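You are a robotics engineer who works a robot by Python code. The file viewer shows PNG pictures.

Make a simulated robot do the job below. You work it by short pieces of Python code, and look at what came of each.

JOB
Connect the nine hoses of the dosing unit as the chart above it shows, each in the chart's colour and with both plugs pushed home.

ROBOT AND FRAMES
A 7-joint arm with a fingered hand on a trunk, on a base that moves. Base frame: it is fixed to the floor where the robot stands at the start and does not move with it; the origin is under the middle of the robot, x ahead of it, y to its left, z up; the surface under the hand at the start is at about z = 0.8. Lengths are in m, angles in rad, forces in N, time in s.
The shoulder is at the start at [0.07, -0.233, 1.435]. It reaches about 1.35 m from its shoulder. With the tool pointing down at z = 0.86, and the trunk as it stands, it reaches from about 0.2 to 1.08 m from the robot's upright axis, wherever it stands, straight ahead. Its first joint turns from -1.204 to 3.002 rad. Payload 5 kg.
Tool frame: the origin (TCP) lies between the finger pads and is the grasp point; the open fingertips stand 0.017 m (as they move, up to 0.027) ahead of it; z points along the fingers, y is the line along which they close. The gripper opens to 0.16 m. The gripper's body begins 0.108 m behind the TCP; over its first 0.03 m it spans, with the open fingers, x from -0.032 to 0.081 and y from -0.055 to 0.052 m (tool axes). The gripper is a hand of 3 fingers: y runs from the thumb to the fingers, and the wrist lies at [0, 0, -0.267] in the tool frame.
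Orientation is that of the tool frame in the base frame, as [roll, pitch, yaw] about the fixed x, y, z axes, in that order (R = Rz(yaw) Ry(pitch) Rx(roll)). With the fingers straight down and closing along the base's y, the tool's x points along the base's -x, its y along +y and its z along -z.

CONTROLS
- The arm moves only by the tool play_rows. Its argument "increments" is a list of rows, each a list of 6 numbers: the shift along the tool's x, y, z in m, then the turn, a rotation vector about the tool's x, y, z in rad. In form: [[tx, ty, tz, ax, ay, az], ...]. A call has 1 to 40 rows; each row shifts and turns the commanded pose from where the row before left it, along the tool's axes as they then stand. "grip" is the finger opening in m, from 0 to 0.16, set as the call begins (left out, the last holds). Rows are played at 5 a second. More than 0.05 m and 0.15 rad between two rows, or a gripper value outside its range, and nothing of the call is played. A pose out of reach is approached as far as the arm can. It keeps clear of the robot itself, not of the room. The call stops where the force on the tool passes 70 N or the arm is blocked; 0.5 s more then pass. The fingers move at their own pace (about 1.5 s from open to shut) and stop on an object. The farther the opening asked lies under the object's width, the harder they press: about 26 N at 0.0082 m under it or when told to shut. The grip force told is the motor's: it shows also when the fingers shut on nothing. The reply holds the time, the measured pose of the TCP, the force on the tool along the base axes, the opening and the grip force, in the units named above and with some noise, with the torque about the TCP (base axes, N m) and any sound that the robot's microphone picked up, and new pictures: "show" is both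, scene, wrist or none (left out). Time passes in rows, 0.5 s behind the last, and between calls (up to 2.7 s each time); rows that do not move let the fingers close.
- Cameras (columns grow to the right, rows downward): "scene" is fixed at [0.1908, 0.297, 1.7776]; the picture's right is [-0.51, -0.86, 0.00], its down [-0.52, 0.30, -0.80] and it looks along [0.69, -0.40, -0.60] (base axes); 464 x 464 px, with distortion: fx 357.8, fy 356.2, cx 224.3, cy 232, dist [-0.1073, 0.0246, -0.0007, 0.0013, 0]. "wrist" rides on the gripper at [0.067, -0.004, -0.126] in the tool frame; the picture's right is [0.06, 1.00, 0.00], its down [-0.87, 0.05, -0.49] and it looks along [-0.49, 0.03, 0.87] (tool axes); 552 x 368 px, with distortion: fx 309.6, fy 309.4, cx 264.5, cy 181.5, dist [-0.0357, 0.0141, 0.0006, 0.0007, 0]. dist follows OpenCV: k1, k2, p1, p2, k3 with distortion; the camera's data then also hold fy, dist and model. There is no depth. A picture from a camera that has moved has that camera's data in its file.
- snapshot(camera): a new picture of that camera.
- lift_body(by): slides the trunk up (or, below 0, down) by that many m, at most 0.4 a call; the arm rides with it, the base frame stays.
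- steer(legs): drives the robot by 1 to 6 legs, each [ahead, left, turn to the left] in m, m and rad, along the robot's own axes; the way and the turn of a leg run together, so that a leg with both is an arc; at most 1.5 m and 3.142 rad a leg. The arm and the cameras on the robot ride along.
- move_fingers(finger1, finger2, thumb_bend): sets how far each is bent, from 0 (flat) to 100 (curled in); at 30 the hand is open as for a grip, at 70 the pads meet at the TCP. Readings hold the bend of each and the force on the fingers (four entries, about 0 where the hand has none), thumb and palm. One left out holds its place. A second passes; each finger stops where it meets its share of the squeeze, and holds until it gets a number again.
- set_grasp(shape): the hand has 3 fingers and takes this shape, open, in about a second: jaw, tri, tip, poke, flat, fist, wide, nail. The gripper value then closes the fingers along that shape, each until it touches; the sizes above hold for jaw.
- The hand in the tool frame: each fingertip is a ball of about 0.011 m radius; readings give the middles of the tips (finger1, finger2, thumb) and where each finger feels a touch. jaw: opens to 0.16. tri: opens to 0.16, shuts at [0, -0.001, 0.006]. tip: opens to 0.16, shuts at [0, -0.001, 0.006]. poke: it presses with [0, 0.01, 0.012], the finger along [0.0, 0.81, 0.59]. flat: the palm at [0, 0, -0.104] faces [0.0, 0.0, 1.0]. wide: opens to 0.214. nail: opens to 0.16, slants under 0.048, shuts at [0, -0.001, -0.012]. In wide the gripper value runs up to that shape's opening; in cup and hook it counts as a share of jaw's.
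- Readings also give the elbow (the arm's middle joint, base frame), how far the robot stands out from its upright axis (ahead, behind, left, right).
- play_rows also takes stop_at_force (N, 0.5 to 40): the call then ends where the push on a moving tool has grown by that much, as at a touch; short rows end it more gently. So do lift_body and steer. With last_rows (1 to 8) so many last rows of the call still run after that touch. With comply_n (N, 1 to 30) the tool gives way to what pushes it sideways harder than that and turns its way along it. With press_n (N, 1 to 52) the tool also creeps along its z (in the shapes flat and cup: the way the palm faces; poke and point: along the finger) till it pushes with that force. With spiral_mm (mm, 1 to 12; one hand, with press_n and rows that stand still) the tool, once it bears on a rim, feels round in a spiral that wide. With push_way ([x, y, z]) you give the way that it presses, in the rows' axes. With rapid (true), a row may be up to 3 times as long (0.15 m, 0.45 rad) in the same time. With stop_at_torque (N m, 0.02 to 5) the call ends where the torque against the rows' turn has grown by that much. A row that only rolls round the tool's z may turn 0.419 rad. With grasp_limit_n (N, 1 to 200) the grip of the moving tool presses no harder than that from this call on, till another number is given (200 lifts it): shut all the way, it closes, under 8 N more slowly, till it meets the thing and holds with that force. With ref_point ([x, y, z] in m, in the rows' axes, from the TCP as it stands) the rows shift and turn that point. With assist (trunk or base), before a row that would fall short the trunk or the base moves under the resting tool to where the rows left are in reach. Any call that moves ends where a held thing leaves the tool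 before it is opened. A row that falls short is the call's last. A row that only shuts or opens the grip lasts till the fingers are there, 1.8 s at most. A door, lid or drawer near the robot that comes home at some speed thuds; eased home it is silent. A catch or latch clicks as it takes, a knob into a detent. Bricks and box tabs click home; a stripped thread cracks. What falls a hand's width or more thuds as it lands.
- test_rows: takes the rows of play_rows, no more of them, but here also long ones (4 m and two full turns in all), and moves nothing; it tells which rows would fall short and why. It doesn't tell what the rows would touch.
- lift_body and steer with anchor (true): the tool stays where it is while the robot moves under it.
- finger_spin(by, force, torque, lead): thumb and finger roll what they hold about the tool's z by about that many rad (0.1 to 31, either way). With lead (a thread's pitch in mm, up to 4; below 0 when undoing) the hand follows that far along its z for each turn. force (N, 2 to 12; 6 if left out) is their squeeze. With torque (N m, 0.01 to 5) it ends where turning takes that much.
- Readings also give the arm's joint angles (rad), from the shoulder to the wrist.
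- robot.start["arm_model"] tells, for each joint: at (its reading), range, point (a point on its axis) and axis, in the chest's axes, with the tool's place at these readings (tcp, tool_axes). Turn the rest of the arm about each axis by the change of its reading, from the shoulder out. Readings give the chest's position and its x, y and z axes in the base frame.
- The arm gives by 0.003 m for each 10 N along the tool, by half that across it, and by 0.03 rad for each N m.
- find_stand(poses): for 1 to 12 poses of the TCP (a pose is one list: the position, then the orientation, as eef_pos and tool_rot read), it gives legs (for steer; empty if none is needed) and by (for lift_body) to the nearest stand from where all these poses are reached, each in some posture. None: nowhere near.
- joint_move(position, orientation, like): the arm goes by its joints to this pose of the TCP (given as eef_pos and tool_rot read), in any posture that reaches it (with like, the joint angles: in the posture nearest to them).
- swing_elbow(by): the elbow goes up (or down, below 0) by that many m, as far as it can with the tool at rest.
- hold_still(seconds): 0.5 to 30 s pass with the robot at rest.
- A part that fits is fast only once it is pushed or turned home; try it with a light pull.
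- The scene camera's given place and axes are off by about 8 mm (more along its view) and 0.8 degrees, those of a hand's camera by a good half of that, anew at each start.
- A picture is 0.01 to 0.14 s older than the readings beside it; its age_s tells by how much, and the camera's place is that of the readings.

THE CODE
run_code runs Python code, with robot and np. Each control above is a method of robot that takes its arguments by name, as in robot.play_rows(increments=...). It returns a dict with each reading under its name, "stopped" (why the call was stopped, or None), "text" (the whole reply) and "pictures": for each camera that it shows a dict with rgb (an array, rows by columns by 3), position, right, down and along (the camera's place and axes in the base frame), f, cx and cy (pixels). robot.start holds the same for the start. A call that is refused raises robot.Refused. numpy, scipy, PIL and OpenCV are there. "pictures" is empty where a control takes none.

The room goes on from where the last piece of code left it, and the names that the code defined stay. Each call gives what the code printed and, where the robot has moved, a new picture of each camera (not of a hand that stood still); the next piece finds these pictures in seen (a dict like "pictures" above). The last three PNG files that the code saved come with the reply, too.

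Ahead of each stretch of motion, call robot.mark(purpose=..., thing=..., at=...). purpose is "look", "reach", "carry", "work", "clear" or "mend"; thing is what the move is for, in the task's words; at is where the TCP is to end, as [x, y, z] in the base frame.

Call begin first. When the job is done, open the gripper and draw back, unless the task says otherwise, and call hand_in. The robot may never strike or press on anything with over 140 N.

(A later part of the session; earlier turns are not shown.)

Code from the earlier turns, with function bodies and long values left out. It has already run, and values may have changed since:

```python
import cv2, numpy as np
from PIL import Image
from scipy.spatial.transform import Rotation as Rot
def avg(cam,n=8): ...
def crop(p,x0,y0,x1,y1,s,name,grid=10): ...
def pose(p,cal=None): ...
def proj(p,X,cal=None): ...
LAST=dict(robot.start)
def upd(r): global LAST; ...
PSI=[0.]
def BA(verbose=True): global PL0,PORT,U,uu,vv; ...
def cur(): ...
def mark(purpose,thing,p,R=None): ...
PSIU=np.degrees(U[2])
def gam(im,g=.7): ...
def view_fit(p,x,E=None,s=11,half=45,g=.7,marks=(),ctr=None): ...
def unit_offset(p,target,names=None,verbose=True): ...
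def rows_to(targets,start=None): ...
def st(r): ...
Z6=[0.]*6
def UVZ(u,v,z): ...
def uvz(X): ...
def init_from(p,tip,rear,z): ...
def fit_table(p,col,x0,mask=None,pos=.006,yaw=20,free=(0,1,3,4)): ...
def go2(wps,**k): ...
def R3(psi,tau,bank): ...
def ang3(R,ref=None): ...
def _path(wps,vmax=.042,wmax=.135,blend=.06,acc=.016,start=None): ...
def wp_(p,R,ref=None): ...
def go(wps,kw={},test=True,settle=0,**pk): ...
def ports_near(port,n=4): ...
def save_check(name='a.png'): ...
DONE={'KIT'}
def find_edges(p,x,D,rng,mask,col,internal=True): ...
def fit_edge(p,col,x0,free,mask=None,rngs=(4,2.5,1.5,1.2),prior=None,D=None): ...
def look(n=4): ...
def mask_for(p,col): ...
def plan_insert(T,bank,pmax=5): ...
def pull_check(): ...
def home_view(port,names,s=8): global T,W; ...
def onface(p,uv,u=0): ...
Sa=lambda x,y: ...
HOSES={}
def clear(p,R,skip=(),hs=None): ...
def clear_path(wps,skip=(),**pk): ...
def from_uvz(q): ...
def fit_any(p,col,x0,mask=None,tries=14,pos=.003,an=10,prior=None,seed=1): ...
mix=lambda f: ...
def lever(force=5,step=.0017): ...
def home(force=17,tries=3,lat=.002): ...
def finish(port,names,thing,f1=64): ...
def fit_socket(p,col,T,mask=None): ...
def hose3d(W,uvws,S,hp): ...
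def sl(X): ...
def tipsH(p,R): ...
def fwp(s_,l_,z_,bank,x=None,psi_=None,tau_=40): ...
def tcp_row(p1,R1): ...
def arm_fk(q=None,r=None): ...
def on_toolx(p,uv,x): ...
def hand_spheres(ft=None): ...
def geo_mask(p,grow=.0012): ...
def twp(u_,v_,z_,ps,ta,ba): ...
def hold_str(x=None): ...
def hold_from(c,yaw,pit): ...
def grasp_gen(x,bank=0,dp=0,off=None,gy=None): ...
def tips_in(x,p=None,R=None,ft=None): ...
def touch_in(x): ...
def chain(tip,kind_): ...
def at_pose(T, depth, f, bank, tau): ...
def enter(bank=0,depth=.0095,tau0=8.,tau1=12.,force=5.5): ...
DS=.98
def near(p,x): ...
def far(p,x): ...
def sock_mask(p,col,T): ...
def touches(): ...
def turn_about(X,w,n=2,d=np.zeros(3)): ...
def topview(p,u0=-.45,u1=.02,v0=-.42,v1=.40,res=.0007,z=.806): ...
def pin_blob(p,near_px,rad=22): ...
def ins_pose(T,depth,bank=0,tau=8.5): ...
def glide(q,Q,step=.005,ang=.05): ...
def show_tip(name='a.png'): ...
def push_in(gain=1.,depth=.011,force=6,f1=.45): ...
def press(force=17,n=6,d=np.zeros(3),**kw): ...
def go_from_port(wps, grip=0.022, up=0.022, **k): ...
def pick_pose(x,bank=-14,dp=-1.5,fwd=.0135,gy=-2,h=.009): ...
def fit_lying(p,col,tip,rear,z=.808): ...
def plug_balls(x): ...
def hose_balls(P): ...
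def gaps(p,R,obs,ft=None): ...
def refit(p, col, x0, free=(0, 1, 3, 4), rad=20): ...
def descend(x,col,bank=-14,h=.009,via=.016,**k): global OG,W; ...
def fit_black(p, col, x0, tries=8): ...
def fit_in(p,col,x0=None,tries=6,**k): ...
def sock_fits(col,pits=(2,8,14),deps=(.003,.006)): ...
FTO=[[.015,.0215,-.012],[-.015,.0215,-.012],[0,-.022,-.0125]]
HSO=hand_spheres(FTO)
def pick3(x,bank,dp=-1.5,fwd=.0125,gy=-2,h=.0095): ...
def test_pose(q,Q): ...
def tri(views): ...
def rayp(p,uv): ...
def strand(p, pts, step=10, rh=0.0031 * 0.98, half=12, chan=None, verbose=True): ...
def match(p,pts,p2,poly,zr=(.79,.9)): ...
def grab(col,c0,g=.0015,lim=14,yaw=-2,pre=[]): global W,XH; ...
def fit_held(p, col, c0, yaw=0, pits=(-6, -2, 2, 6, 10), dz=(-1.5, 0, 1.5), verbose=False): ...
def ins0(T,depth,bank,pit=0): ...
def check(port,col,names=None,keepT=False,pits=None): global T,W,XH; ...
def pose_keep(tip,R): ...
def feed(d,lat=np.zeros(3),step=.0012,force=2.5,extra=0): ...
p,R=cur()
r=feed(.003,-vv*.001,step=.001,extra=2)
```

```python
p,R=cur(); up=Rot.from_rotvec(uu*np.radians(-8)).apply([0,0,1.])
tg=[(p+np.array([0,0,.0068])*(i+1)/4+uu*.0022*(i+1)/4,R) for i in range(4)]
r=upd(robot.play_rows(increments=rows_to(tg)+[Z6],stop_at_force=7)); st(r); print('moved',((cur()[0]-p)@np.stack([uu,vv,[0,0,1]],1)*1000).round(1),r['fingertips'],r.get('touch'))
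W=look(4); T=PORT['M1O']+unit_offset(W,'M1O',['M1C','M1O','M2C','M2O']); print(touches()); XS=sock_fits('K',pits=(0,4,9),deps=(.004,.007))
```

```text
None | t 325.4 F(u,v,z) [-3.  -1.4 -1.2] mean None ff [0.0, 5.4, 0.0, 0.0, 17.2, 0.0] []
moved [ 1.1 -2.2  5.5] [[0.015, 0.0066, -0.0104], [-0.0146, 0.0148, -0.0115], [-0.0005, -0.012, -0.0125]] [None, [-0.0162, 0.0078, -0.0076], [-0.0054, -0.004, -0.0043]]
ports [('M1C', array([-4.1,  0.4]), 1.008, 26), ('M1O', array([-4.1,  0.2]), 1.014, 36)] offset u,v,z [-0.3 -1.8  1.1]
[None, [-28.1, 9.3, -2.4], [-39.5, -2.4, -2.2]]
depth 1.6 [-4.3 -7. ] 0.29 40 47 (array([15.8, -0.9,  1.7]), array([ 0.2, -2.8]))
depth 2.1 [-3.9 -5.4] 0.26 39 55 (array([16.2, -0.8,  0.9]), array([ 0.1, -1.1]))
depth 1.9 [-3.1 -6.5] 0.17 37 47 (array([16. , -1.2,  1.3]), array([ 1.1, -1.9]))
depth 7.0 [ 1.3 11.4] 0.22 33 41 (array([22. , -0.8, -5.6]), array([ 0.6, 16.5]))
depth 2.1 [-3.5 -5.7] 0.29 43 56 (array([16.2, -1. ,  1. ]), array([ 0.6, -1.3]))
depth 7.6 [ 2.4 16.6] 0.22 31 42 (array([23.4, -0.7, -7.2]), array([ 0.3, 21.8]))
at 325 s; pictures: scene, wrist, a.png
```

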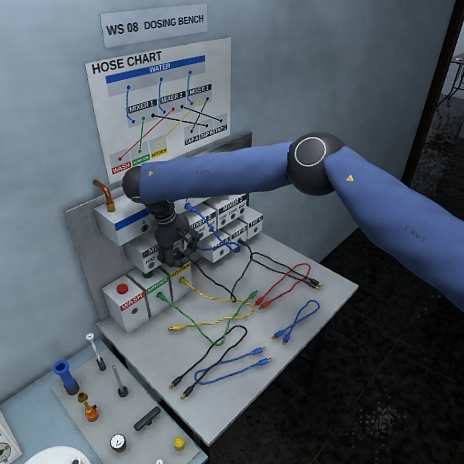

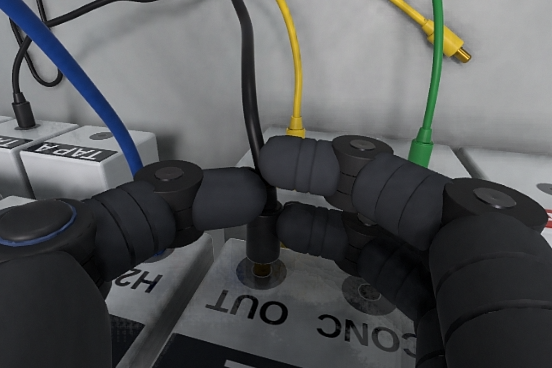

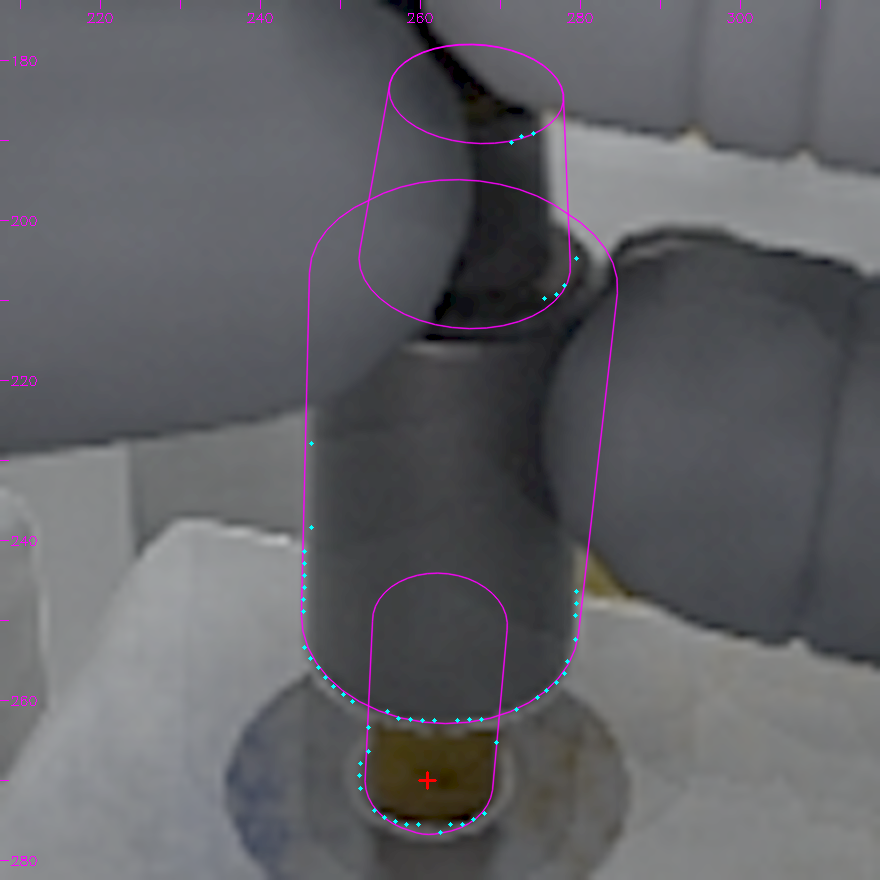

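```python
p,R=cur(); Xg=T-uu*.034; tg=turn_about(Xg,-R[:,1]*np.radians(3.5),2,d=np.array([0,0,.0018])-vv*.001+uu*.001); print(ang3(tg[-1][1],PSI[0]))
r=upd(robot.play_rows(increments=rows_to(tg),stop_at_force=8)); st(r); print(touches())
snap=press(19,7,grasp_limit_n=20); print(snap,LAST['fingertips']); 
def seat_view(name='a.png'):
    global W
    W=look(2); c=proj(W,T)[0].astype(int); Image.fromarray(gam(crop(W,c[0]-55,c[1]-85,c[0]+55,c[1]+30,8,None),.5)).save(name)
seat_view()
```

```text
(np.float64(13.205125483639412), np.float64(2.0143610138623673), np.float64(-15.384297556529315))
None | t 326.4 F(u,v,z) [-4.4 -0.1 -2.5] mean None ff [0.0, 6.4, 0.0, 0.0, 18.0, 0.1] []
[None, [-28.1, 8.6, -2.2], [-40.9, -2.7, -3.8]]
None | t 328.1 F(u,v,z) [-16.1  -0.1  -0.8] mean [-9.52, -2.52, -1.89] ff [0.0, 10.2, 0.0, 0.0, 20.5, 0.1] []
  moved [ 6.4 -1.5  1.7] mean [-9.8  0.2 -1.9] [None, [-20.7, 6.9, -2.0], [-34.0, -3.3, -2.0]]
False [[0.015, 0.0044, -0.0108], [-0.0146, 0.0148, -0.0115], [0.0004, -0.012, -0.0126]]
at 328 s; pictures: scene, wrist, a.png
```

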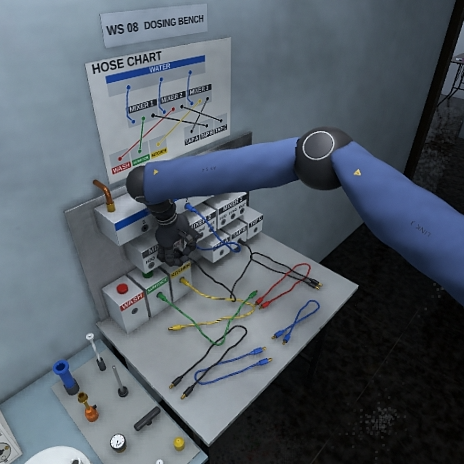

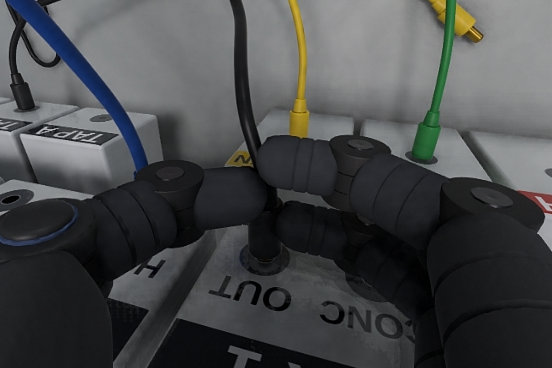

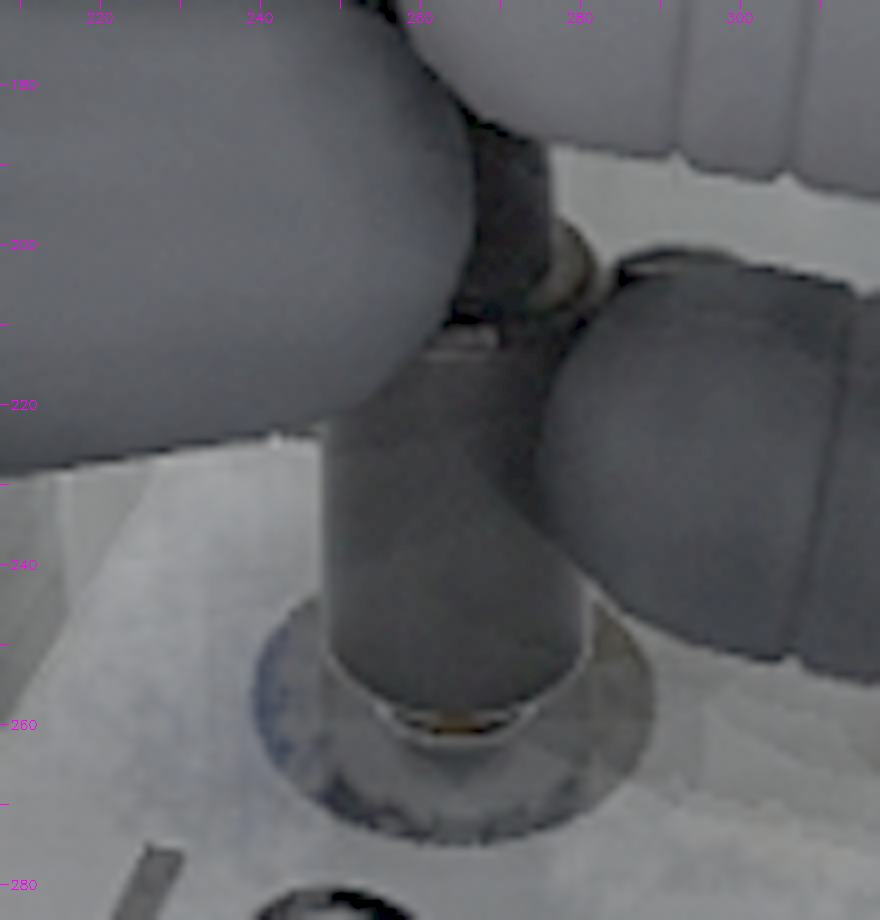

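```python
print(clear(*cur()))
snap=press(21,6); print(snap,LAST['fingertips']); seat_view(); print(clear(*cur()))
```

```text
{'table': (219, 'f2'), 'unit': (3, 'wrist-water'), 'plugs': (19, 'th-M2H'), 'blue': (20, 'th'), 'yel': (134, 'f2'), 'grn': (140, 'f2')}
None | t 329.4 F(u,v,z) [-14.8   1.2  -1.5] mean [-15.1, -2.99, -0.56] ff [0.0, 11.1, 0.0, 0.1, 21.5, 0.0] [('heard', 'snap')]
  moved [4.6 2.1 0.6] mean [-15.3   1.2  -0.6] [None, [-16.2, 9.2, -1.4], [-29.6, -0.7, -0.3]]
True [[0.015, 0.0044, -0.0108], [-0.0146, 0.0148, -0.0115], [0.0004, -0.012, -0.0126]]
{'table': (220, 'f2'), 'unit': (-1, 'wrist-water'), 'plugs': (19, 'th-M2H'), 'blue': (22, 'th'), 'yel': (135, 'f2'), 'grn': (140, 'f2')}
at 329 s; pictures: scene, wrist, a.png
```

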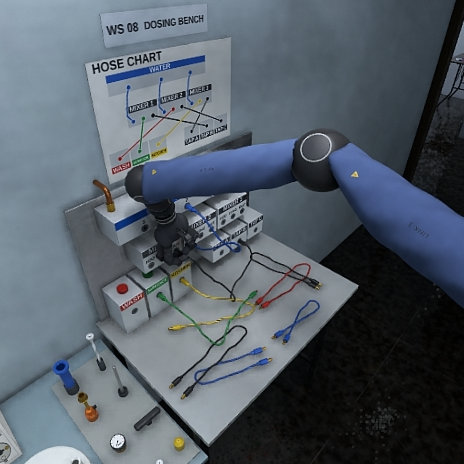

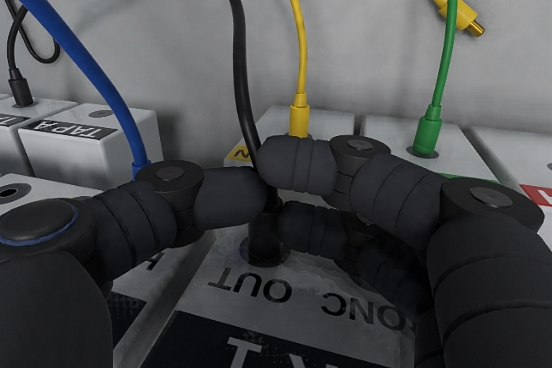

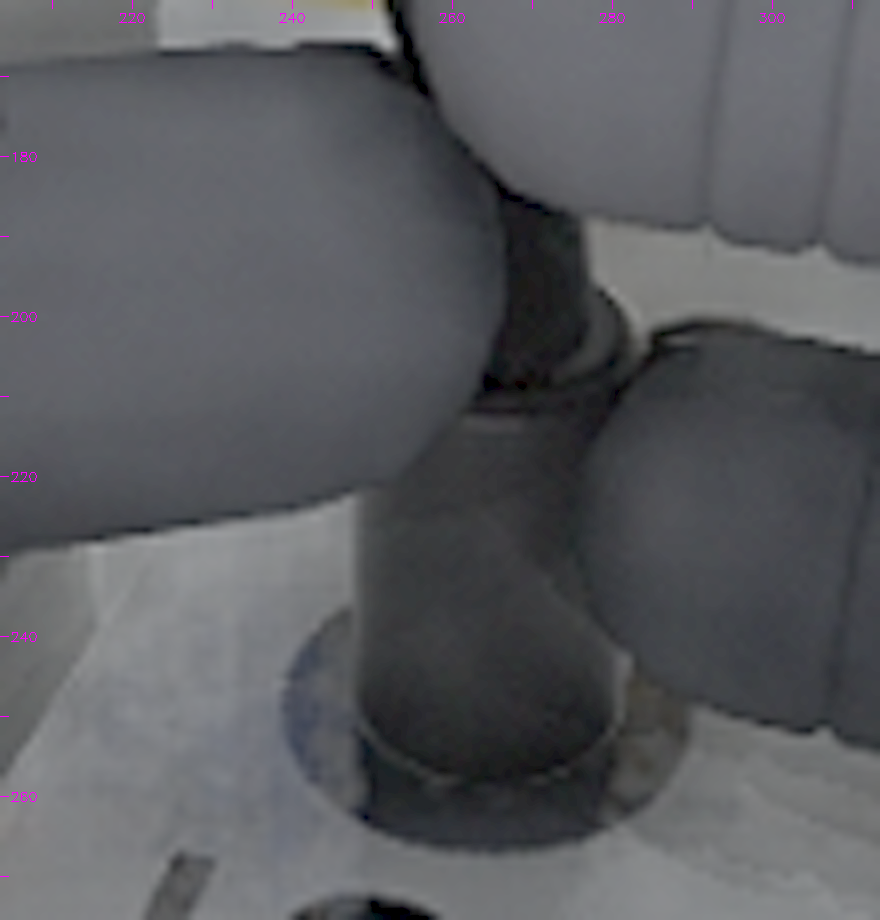

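```python
r=pull_check(); DONE.add('M1O'); seat_view()
S=avg('scene',8); Image.fromarray(gam(topview(S),.8)).save('b.png'); Image.fromarray(gam(crop(S,150,225,325,345,7,None),.7)).save('c.png')
```

```text
None | t 330.9 F(u,v,z) [ 3.1  1.2 -2.8] mean [2.45, 1.11, -1.67] ff [0.0, 10.9, 0.1, 0.0, 19.6, 0.0] []
  pull moved -0.5
at 331 s; pictures: scene, wrist, a.png, b.png, c.png
```

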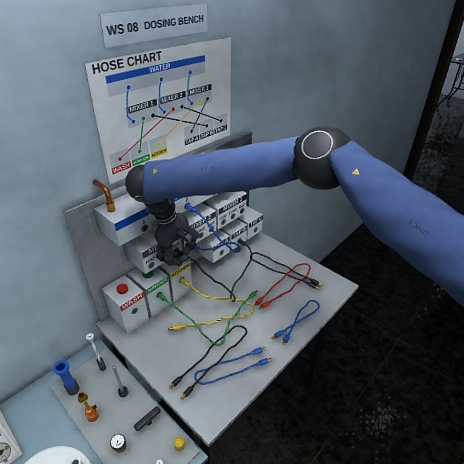

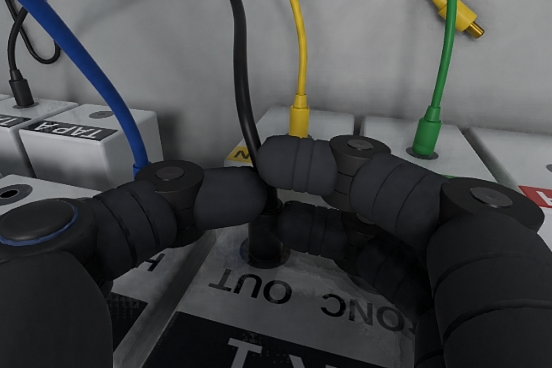

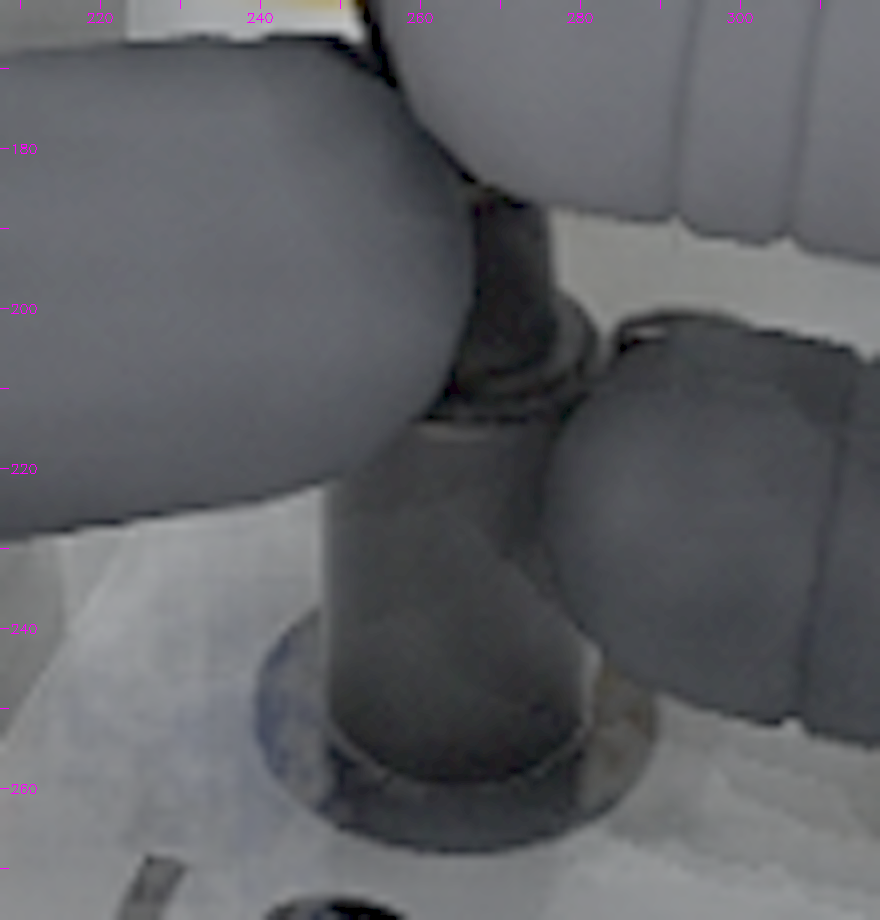

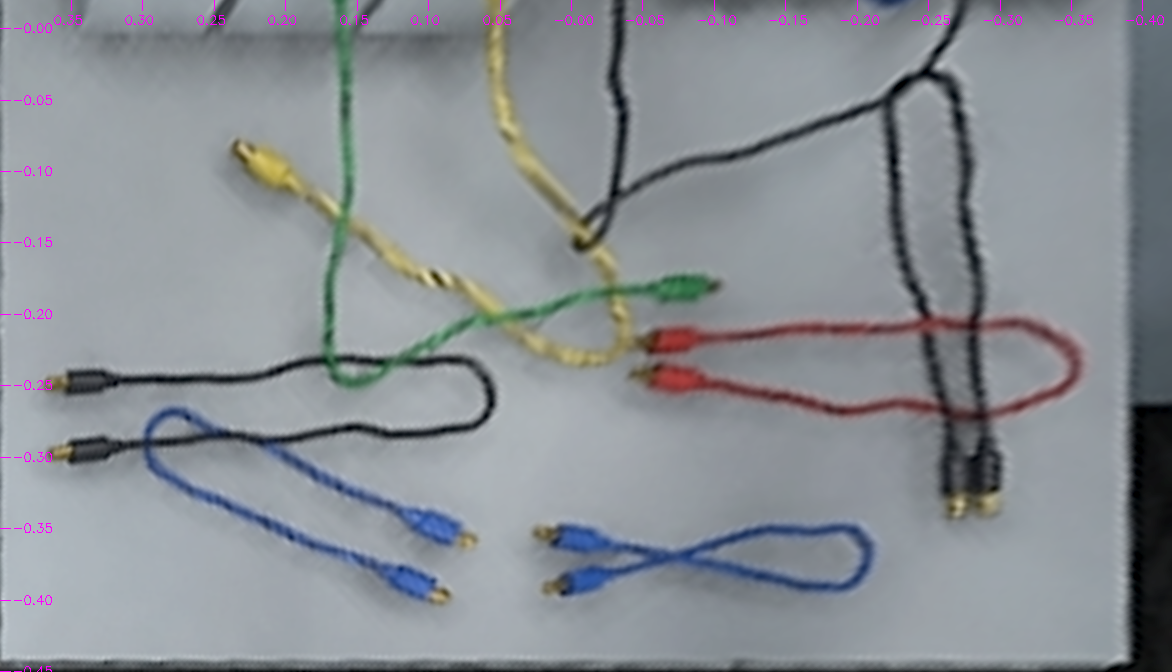

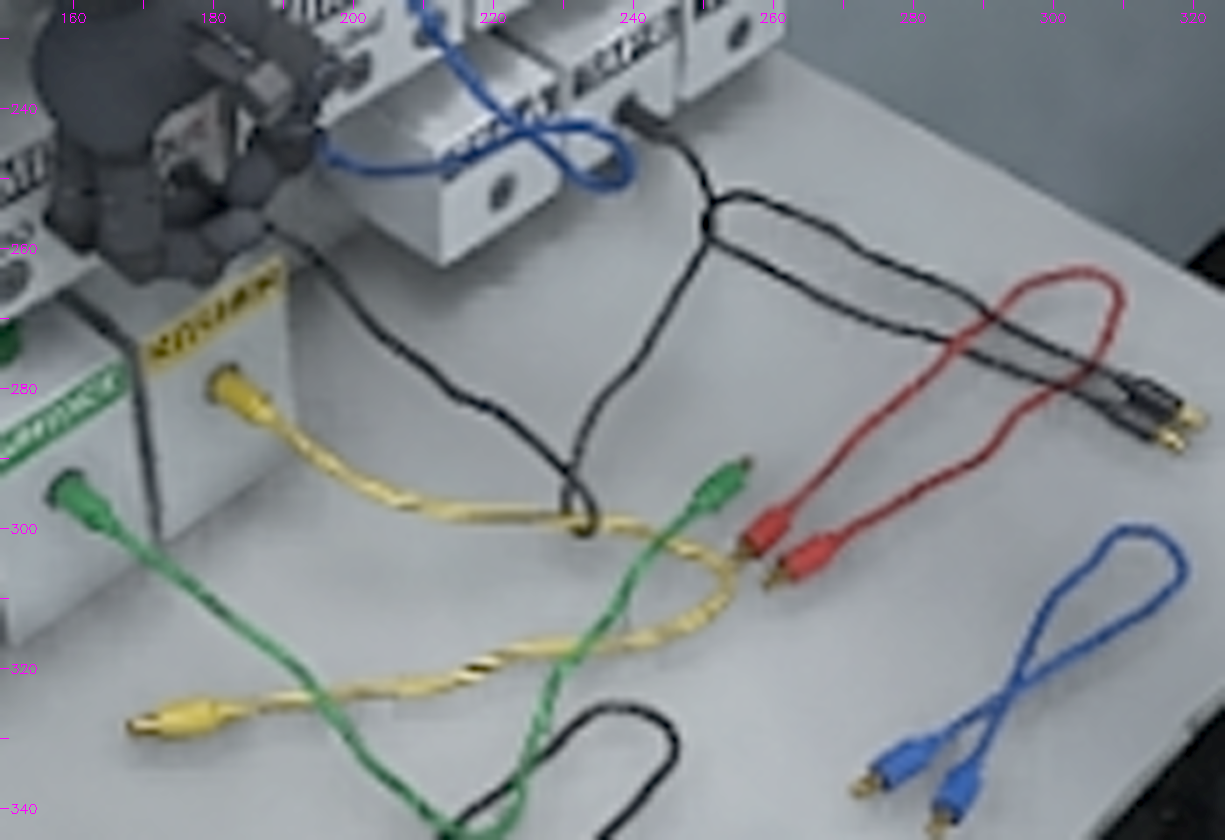

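```python
HOSES['K2']=[(-.037,.11,1.027),(-.075,.10,1.0),(-.11,.07,.92),(-.14,.02,.84),(-.10,-.07,.83),(-.07,-.17,.86),(-.037,-.2,.886)]
HOSES['yel']=[(0,.1,.885),(-.05,.097,.883),(-.1,.06,.855),(-.15,.01,.83),(-.2,-.03,.81)]
HS=HSO
def pickc(x,bank,dp=-3,fwd=.0215,gy=0,h=.0068): return grasp_gen(x,bank,dp,[fwd,-.0006,-h],gy)
XG=np.r_[UVZ(-.182,-.078,.809),np.radians(PSIU-90),0]; G,Rg=pickc(XG,-10); a=ang3(Rg,-70); print(a,clear(G,Rg))
wps=[(UVZ(-.16,.14,1.055),15,5,-14),(UVZ(-.31,.10,1.0),-5,6,-10),(UVZ(-.30,-.05,.93),-45,3,-8),(G+[0,0,.05]-uu*.004,)+a]
mark('clear','black hose plug in MIXER 1 OUT',UVZ(-.16,.14,1.055),R3(15,5,-14))
r=go_from_port(wps,grip=.022); W=look(4); Image.fromarray(gam(W['rgb'],.6)).resize((1104,736),Image.BICUBIC).save('a.png')
```

```text
(np.float64(-74.27194117950066), np.float64(5.401392554674806e-16), np.float64(-10.0)) {'table': (1, 'f1'), 'unit': (85, 'wrist-M2'), 'plugs': (97, 'wrist-M2H'), 'blue': (59, 'wrist'), 'yel': (14, 'th'), 'grn': (132, 'cam'), 'K2': (-6, 'f1')}
{'table': (51, 'f1', 16), 'unit': (76, 'f2-M1', 0), 'plugs': (48, 'f2-M1O', 0), 'blue': (8, 'th', 3), 'yel': (40, 'f1', 16), 'grn': (138, 'f1', 12), 'K2': (24, 'f1', 16)}
21 rows; err [-0.5  0.1 -1.3] [-74.1  -0.1  -9.7]
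None | t 337.0 F(u,v,z) [-0.1  0.2 -0.3] mean None ff [0.0, 0.0, 0.0, 0.0, 0.1, 0.0] []
at 337 s; pictures: scene, wrist, a.png
```

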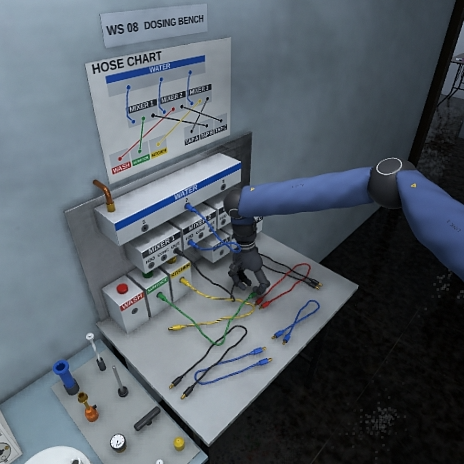

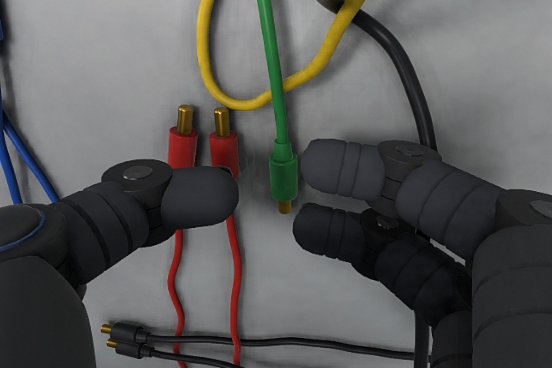

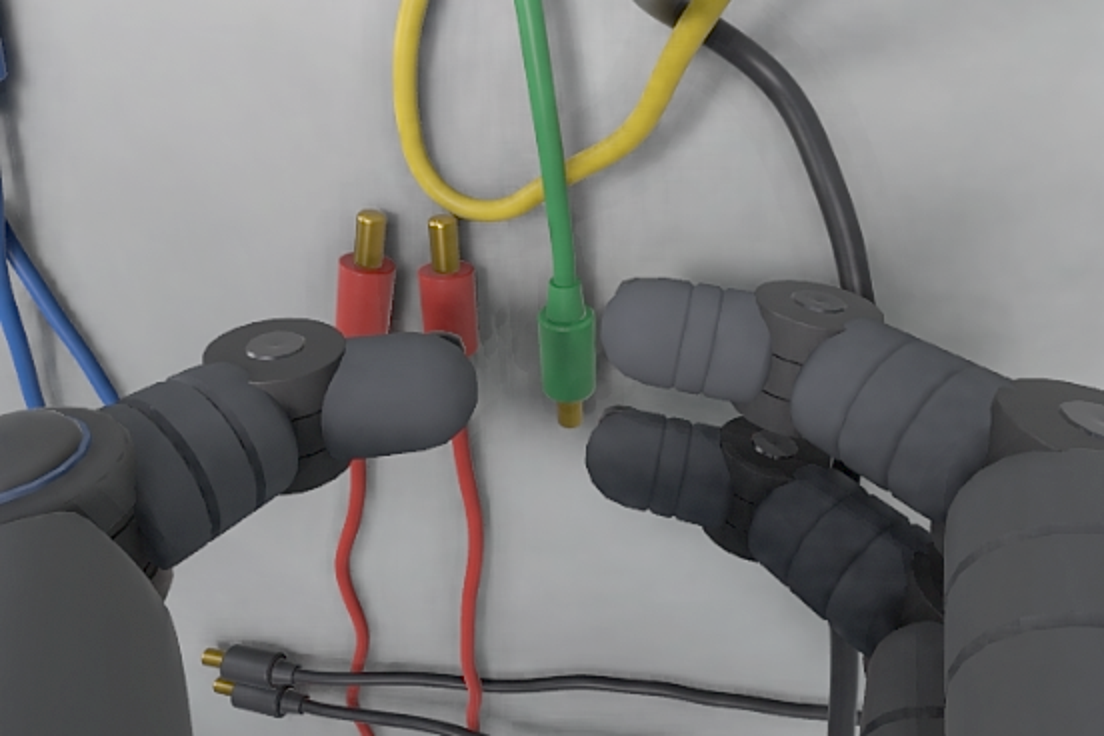

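```python
def lying(col,tip,rear,z=.808,show=None):
    x0=init_from(W,tip,rear,z); t=pose(W)[1]; x0[:3]=t+(x0[:3]-t)/DS
    o=fit_any(W,col,x0,tries=6,pos=.001,an=3,prior=lambda y:np.r_[(y[2]-x0[2])/.003,y[4]/.15]); x=near(W,o[0]); print('   near',uvz(x[:3]),'rel',round(np.degrees(x[3])-PSIU,1))
    if show: Image.fromarray(view_fit(W,o[0],o[1],s=8,half=50,g=.55)).save(show)
    return x
XG=lying('G',(285,213),(283,141),show='a.png'); XRb=lying('R',(221,108),(226,190)); XRa=lying('R',(185,106),(181,188))
KB=strand(W,np.array([(725,45),(775,80),(815,140),(842,210),(856,275)])/2,step=20,half=12)
OB={'Rb':plug_balls(XRb),'Ra':plug_balls(XRa),'blk':hose_balls(KB)}
for b in(-6,-10,-14): G,Rg=pickc(XG,b); print(b,gaps(G,Rg,OB,FTO))
```

```text
plug uvz [-0.1838 -0.0763  0.8064] yaw,pitch [-67.4  -5.3] fit 0.16 48 55 in hand (array([ 23. ,  10.5, -55.8]), array([ 7.4, -1. ]))
   near [-0.1836 -0.0746  0.8096] rel -83.1
plug uvz [-0.2201 -0.0692  0.806 ] yaw,pitch [109.3   2.8] fit 0.19 40 43 in hand (array([ 16.1, -25.1, -62.7]), array([-176.3,   -0.9]))
   near [-0.2192 -0.0676  0.8092] rel 93.5
plug uvz [-0.2507 -0.0806  0.8051] yaw,pitch [82.3  4.6] fit 0.18 13 16 in hand (array([ 27.8, -55.2, -68.1]), array([157.5,   5.5]))
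   near [-0.2491 -0.0788  0.8084] rel 66.6
[367.  23.] 15.9 [-0.1541  0.0066  0.8108] 47 32
[383.  36.] 16.0 [-0.1468  0.0023  0.8136] 45 39
[395.  51.] 16.0 [-0.1406 -0.0031  0.817 ] 53 50
[405.  69.] 16.2 [-0.1361 -0.0092  0.8222] 60 44
[412.  87.] 16.3 [-0.1325 -0.0154  0.8274] 51 46
[419. 106.] 16.3 [-0.1288 -0.0219  0.831 ] 43 45
[424. 125.] 16.1 [-0.1249 -0.0292  0.8329] 40 47
-6 {'Rb': (np.float64(-4.4), 'th'), 'Ra': (np.float64(6.4), 'th'), 'blk': (np.float64(-5.2), 'f1'), 'table': (np.float64(3.7), 'f2')}
-10 {'Rb': (np.float64(-2.5), 'th'), 'Ra': (np.float64(9.7), 'th'), 'blk': (np.float64(-9.2), 'f1'), 'table': (np.float64(2.1), 'f2')}
-14 {'Rb': (np.float64(-0.5), 'th'), 'Ra': (np.float64(13.0), 'th'), 'blk': (np.float64(-12.2), 'f1'), 'table': (np.float64(0.5), 'f2')}
at 337 s; pictures: a.png
```

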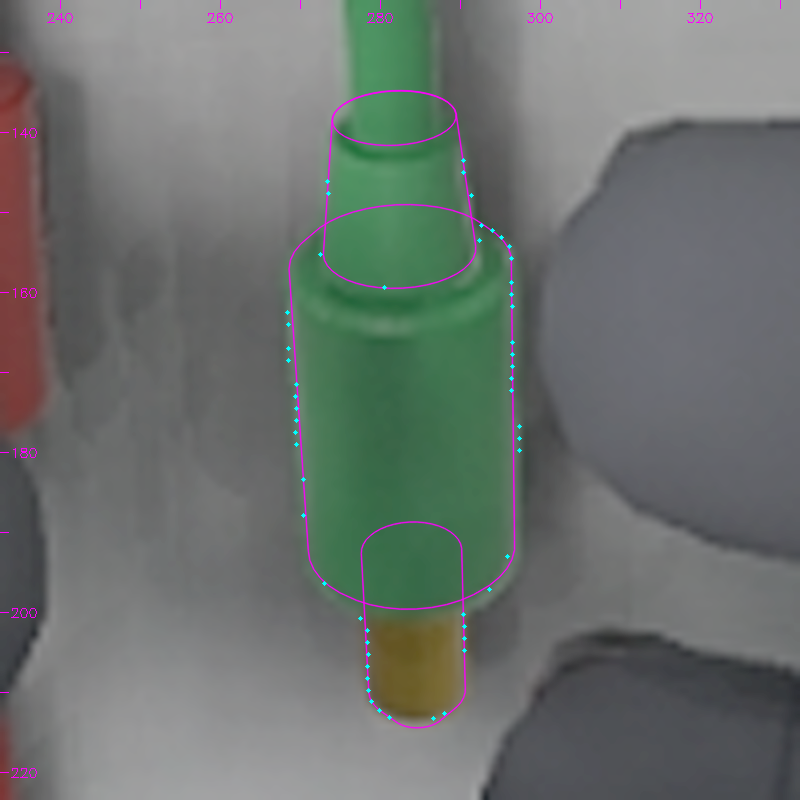

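```python
def pickc(x,bank,dp=-3,fwd=.0215,gy=0,h=.0083): return grasp_gen(x,bank,dp,[fwd,-.0006,-h],gy)
def land(x,col,bank,thing,via=.02,grip=None,**k):
    global W,XO
    G,Rg=pickc(x,bank,**k); a=ang3(Rg,PSI[0]); mark('reach',thing,G,Rg)
    r=go2([(G-Rg[:,2]*via,)+a,(G,)+a],kw=dict(grip=grip) if grip else {},vmax=.018,acc=.008,settle=1)
    W=look(3); c,(yw,pt)=hold_str(x); o=fit_held(W,col,c,yw,pits=(pt-4,pt,pt+4),dz=(-1,0,1)); XO=near(W,o[0]); print(uvz(XO[:3]),'pitch',round(np.degrees(XO[4]),1),tips_in(XO))
    Image.fromarray(view_fit(W,o[0],o[1],s=7,half=65,g=.5)).save('a.png')
XG[4]=np.radians(-5); land(XG,'G',-9,'green hose plug (for M1C)',grip=.018)
```

```text
6 rows; err mm [ 0.7  0.  -1.6] ang [-66.8  -5.2  -9. ] | None t 338.4 F [-0.4, -1.0, 1.1] ff [0.1, 0.0, 0.0, 0.1, 0.1, 0.0] 
fit 122.5 0.19 104 109 hold (array([19.3, -0.7, -2.6]), array([-1.1,  3.1]))
[-0.1826 -0.0727  0.8128] pitch -4.9 {'rear': [-35.4, 20.2, -0.7], 'front': [-5.0, 20.7, -0.0], 'thumb': [-18.6, -20.1, 7.2]}
at 338 s; pictures: scene, wrist, a.png
```

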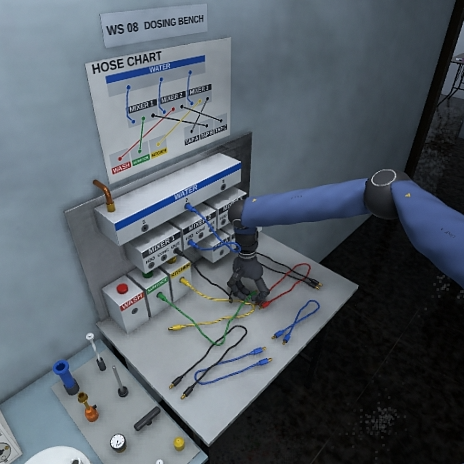

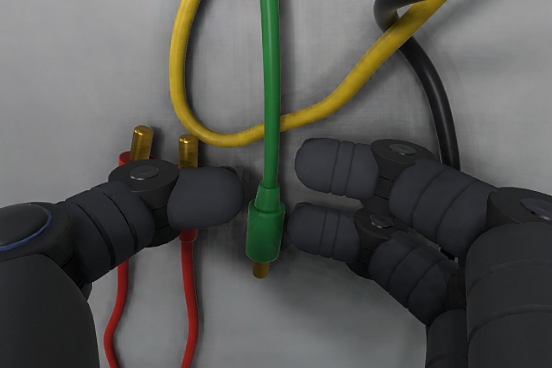

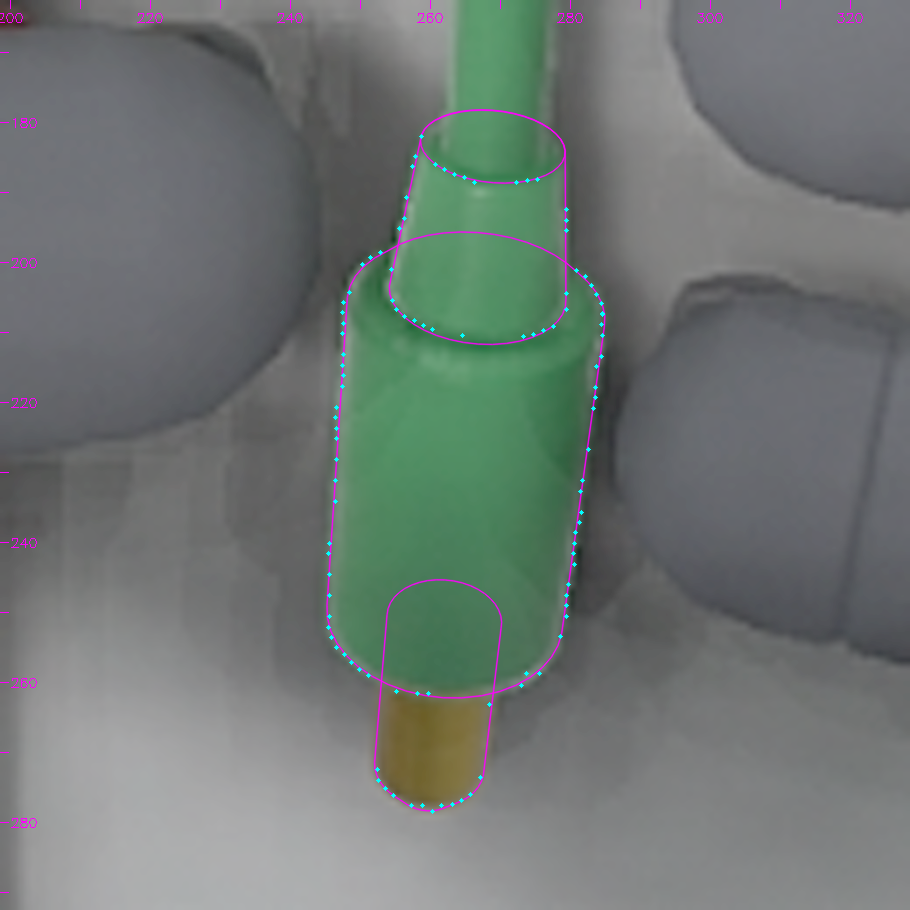

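```python
t=pose(W)[1]; print(uvz(t),uvz(cur()[0]))
y=XO.copy(); y[:3]=t+(XO[:3]-t)*((.809-t[2])/(XO[2]-t[2])); print('on table',uvz(y[:3]),hold_str(y),'scale',np.linalg.norm(y[:3]-t)/np.linalg.norm(far(W,XO)[:3]-t),'first view',uvz(XG[:3]))
W=look(6); c,(yw,pt)=hold_str(XO)
for col in('G','K'):
    o=fit_held(W,col,c,yw,pits=(pt-2,pt+2),dz=(-2,0,2),verbose=True)
r=upd(robot.hold_still(seconds=.5)); st(r); print(r['eef_pos'],uvz(cur()[0]))
```

```text
[-0.1795  0.0033  0.9271] [-0.1835 -0.054   0.818 ]
on table [-0.1827 -0.0752  0.809 ] (array([22.3, -0.5, -6.1]), array([-1.1,  3.1])) scale 1.0125232792573942 first view [-0.1836 -0.0746  0.8096]
1.1 -2 123.0 0.16 (array([18.4, -0.7, -1.6]), array([-1.1,  2.4]))
1.1 0 110.5 0.16 (array([18.8, -0.7, -2. ]), array([-1.1,  2.6]))
1.1 2 119.0 0.14 (array([19. , -0.7, -2.3]), array([-1.1,  2.9]))
5.1 -2 117.0 0.14 (array([18.4, -0.7, -1.6]), array([-1.1,  2.4]))
5.1 0 113.5 0.16 (array([18.8, -0.6, -2. ]), array([-1.1,  2.8]))
5.1 2 119.5 0.16 (array([19. , -0.7, -2.3]), array([-1.1,  3. ]))
fit 123.0 0.16 105 115 hold (array([18.4, -0.7, -1.6]), array([-1.1,  2.4]))
1.1 -2 71.5 0.16 (array([19.2, -0.6, -2.6]), array([-1.3,  2.8]))
1.1 0 79.5 0.14 (array([20.2, -0.6, -3.7]), array([-1.3,  3.5]))
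1.1 2 90.0 0.17 (array([21. , -0.6, -4.6]), array([-1.3,  4.1]))
5.1 -2 69.0 0.18 (array([19.3, -0.6, -2.8]), array([-1.2,  3. ]))
5.1 0 74.5 0.18 (array([20.4, -0.6, -3.9]), array([-1.3,  3.6]))
5.1 2 65.5 0.18 (array([21.1, -0.6, -4.8]), array([-1.3,  4.2]))
fit 90.0 0.17 71 77 hold (array([21. , -0.6, -4.6]), array([-1.3,  4.1]))
None | t 338.9 F(u,v,z) [-0.6 -0.8  0.9] mean [-0.04, 0.08, 0.33] ff [0.0, 0.0, 0.0, 0.1, 0.0, 0.0] []
[0.8994, -0.2229, 0.8058] [-0.1833 -0.054   0.8181]
at 339 s; pictures: scene, wrist
```

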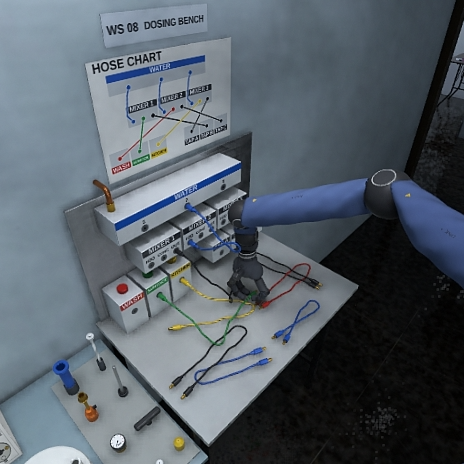

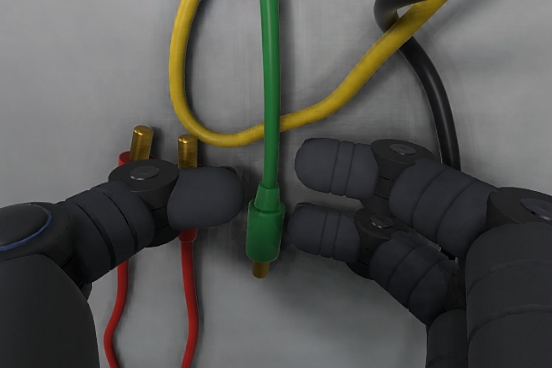

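```python
print([k for k in robot.snapshot(camera='wrist').keys()])
def touch_avg(n=12):
    L=[robot.snapshot(camera='scene').get('touch') for i in range(n)]
    if L[0] is None: return None
    return [None if any(l[i] is None for l in L) else np.mean([l[i] for l in L],0) for i in range(3)]
p,R=cur(); r=upd(robot.play_rows(increments=rows_to([(p-R[:,2]*.0012,R)])+[Z6]*4,grip=0,grasp_limit_n=14)); st(r); print(r['fingertips'],r['opening'],r['finger_force'],r.get('touch'),touch_avg())
hold_from([22,-1,-7],0,3); W=look(4); o=fit_held(W,'G',[22,-1,-7],0,pits=(0,4,8),dz=(-2,0,2),verbose=True); Image.fromarray(view_fit(W,o[0],o[1],s=7,half=65,g=.5)).save('a.png')
```

```text
['stopped', 'text', 'taken', 'pictures']
None | t 340.4 F(u,v,z) [-0.   0.3  1. ] mean [-0.03, -0.09, 0.72] ff [0.0, 2.9, 0.0, 0.0, 4.5, 0.1] []
[[0.0149, 0.006, -0.0113], [-0.015, 0.0129, -0.0117], [0.0003, -0.0147, -0.0132]] 0.0021 5.6 [None, [-0.0177, 0.0054, -0.0059], [-0.0056, -0.007, -0.0024]] None
0 -2 64.5 0.13 (array([19.9, -2.5, -4.6]), array([1.7, 3.2]))
0 0 41.0 0.15 (array([22.9, -2. , -6.2]), array([0.8, 1. ]))
0 2 35.0 0.2 (array([23. , -2.5, -7.5]), array([1.1, 3.3]))
4 -2 54.5 0.12 (array([19.8, -2.5, -5.5]), array([1.8, 5.7]))
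4 0 61.5 0.16 (array([19.8, -2.6, -5.5]), array([1.7, 5.8]))
4 2 37.0 0.25 (array([21.5, -2.4, -7.5]), array([1.6, 7.3]))
8 -2 52.0 0.1 (array([19.8, -2.5, -5.5]), array([1.8, 5.7]))
8 0 53.0 0.16 (array([19.8, -2.6, -5.5]), array([1.8, 5.8]))
8 2 55.5 0.27 (array([20.9, -2.5, -6.7]), array([1.7, 6.7]))
fit 64.5 0.13 46 51 hold (array([19.9, -2.5, -4.6]), array([1.7, 3.2]))
at 340 s; pictures: scene, wrist, a.png
```

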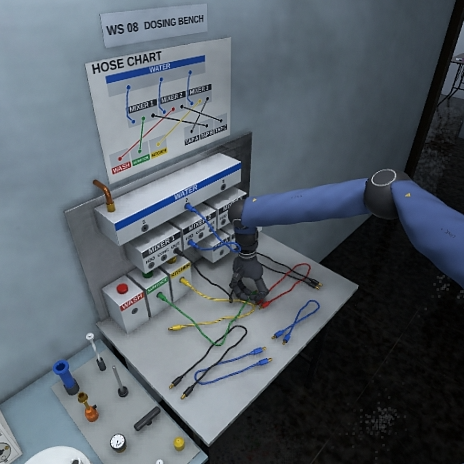

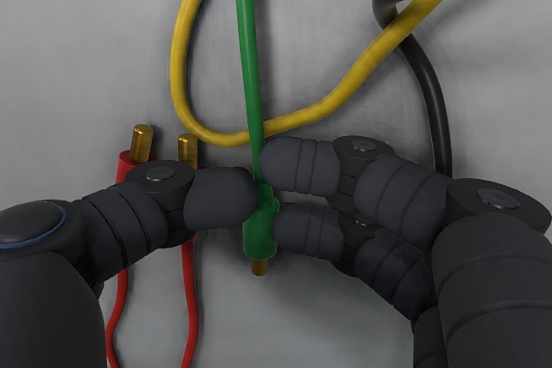

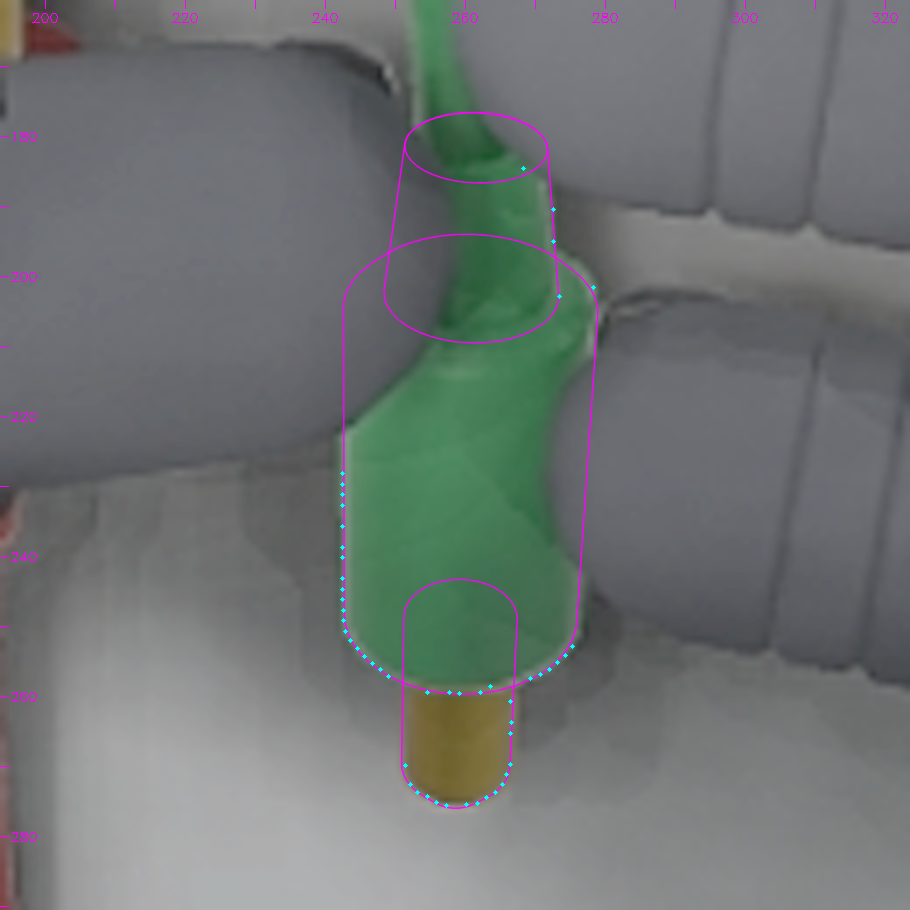

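```python
p,R=cur(); r=upd(robot.play_rows(increments=rows_to([(p+R[:,2]*.0025,R)])+[Z6]*3)); st(r); print(r['fingertips'],r['opening'],r['finger_force'],r.get('touch'),(cur()[0]-p)*1000)
W=look(4); o=fit_held(W,'G',[20,-2,-4.5],1,pits=(0,4,8),dz=(-2,0,2),verbose=True); Image.fromarray(view_fit(W,o[0],o[1],s=7,half=65,g=.5)).save('a.png')
```

```text
None | t 341.6 F(u,v,z) [0.8 0.7 1.3] mean [-0.04, 0.45, 1.66] ff [0.1, 8.4, 0.0, 0.1, 12.1, 0.0] []
[[0.0145, 0.005, -0.012], [-0.015, 0.0129, -0.0117], [0.0003, -0.0139, -0.0133]] 0.0 14.3 [None, [-0.0134, 0.0058, -0.005], [-0.0063, -0.0056, -0.0028]] [-0.8  1.6 -0.6]
0 -2 57.0 0.16 (array([18.4, -2.3, -2.7]), array([0.8, 4.4]))
0 0 48.5 0.15 (array([20.7, -2.3, -3. ]), array([0.8, 1. ]))
0 2 23.0 0.32 (array([21.6, -2.4, -5. ]), array([ 0.7, -0.8]))
4 -2 54.0 0.12 (array([18.2, -2.4, -2.6]), array([1.1, 5.5]))
4 0 60.5 0.13 (array([19.1, -2.3, -3.5]), array([0.8, 5.8]))
4 2 39.5 0.19 (array([20.4, -2.2, -4.6]), array([0.5, 6.2]))
8 -2 55.5 0.12 (array([18.4, -2.4, -2.8]), array([1.1, 5.8]))
8 0 50.5 0.14 (array([18.8, -2.4, -3.4]), array([1.1, 6.8]))
8 2 28.5 0.21 (array([19.9, -2.3, -4.5]), array([0.9, 8.4]))
fit 60.5 0.13 44 47 hold (array([19.1, -2.3, -3.5]), array([0.8, 5.8]))
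at 342 s; pictures: scene, wrist, a.png
```

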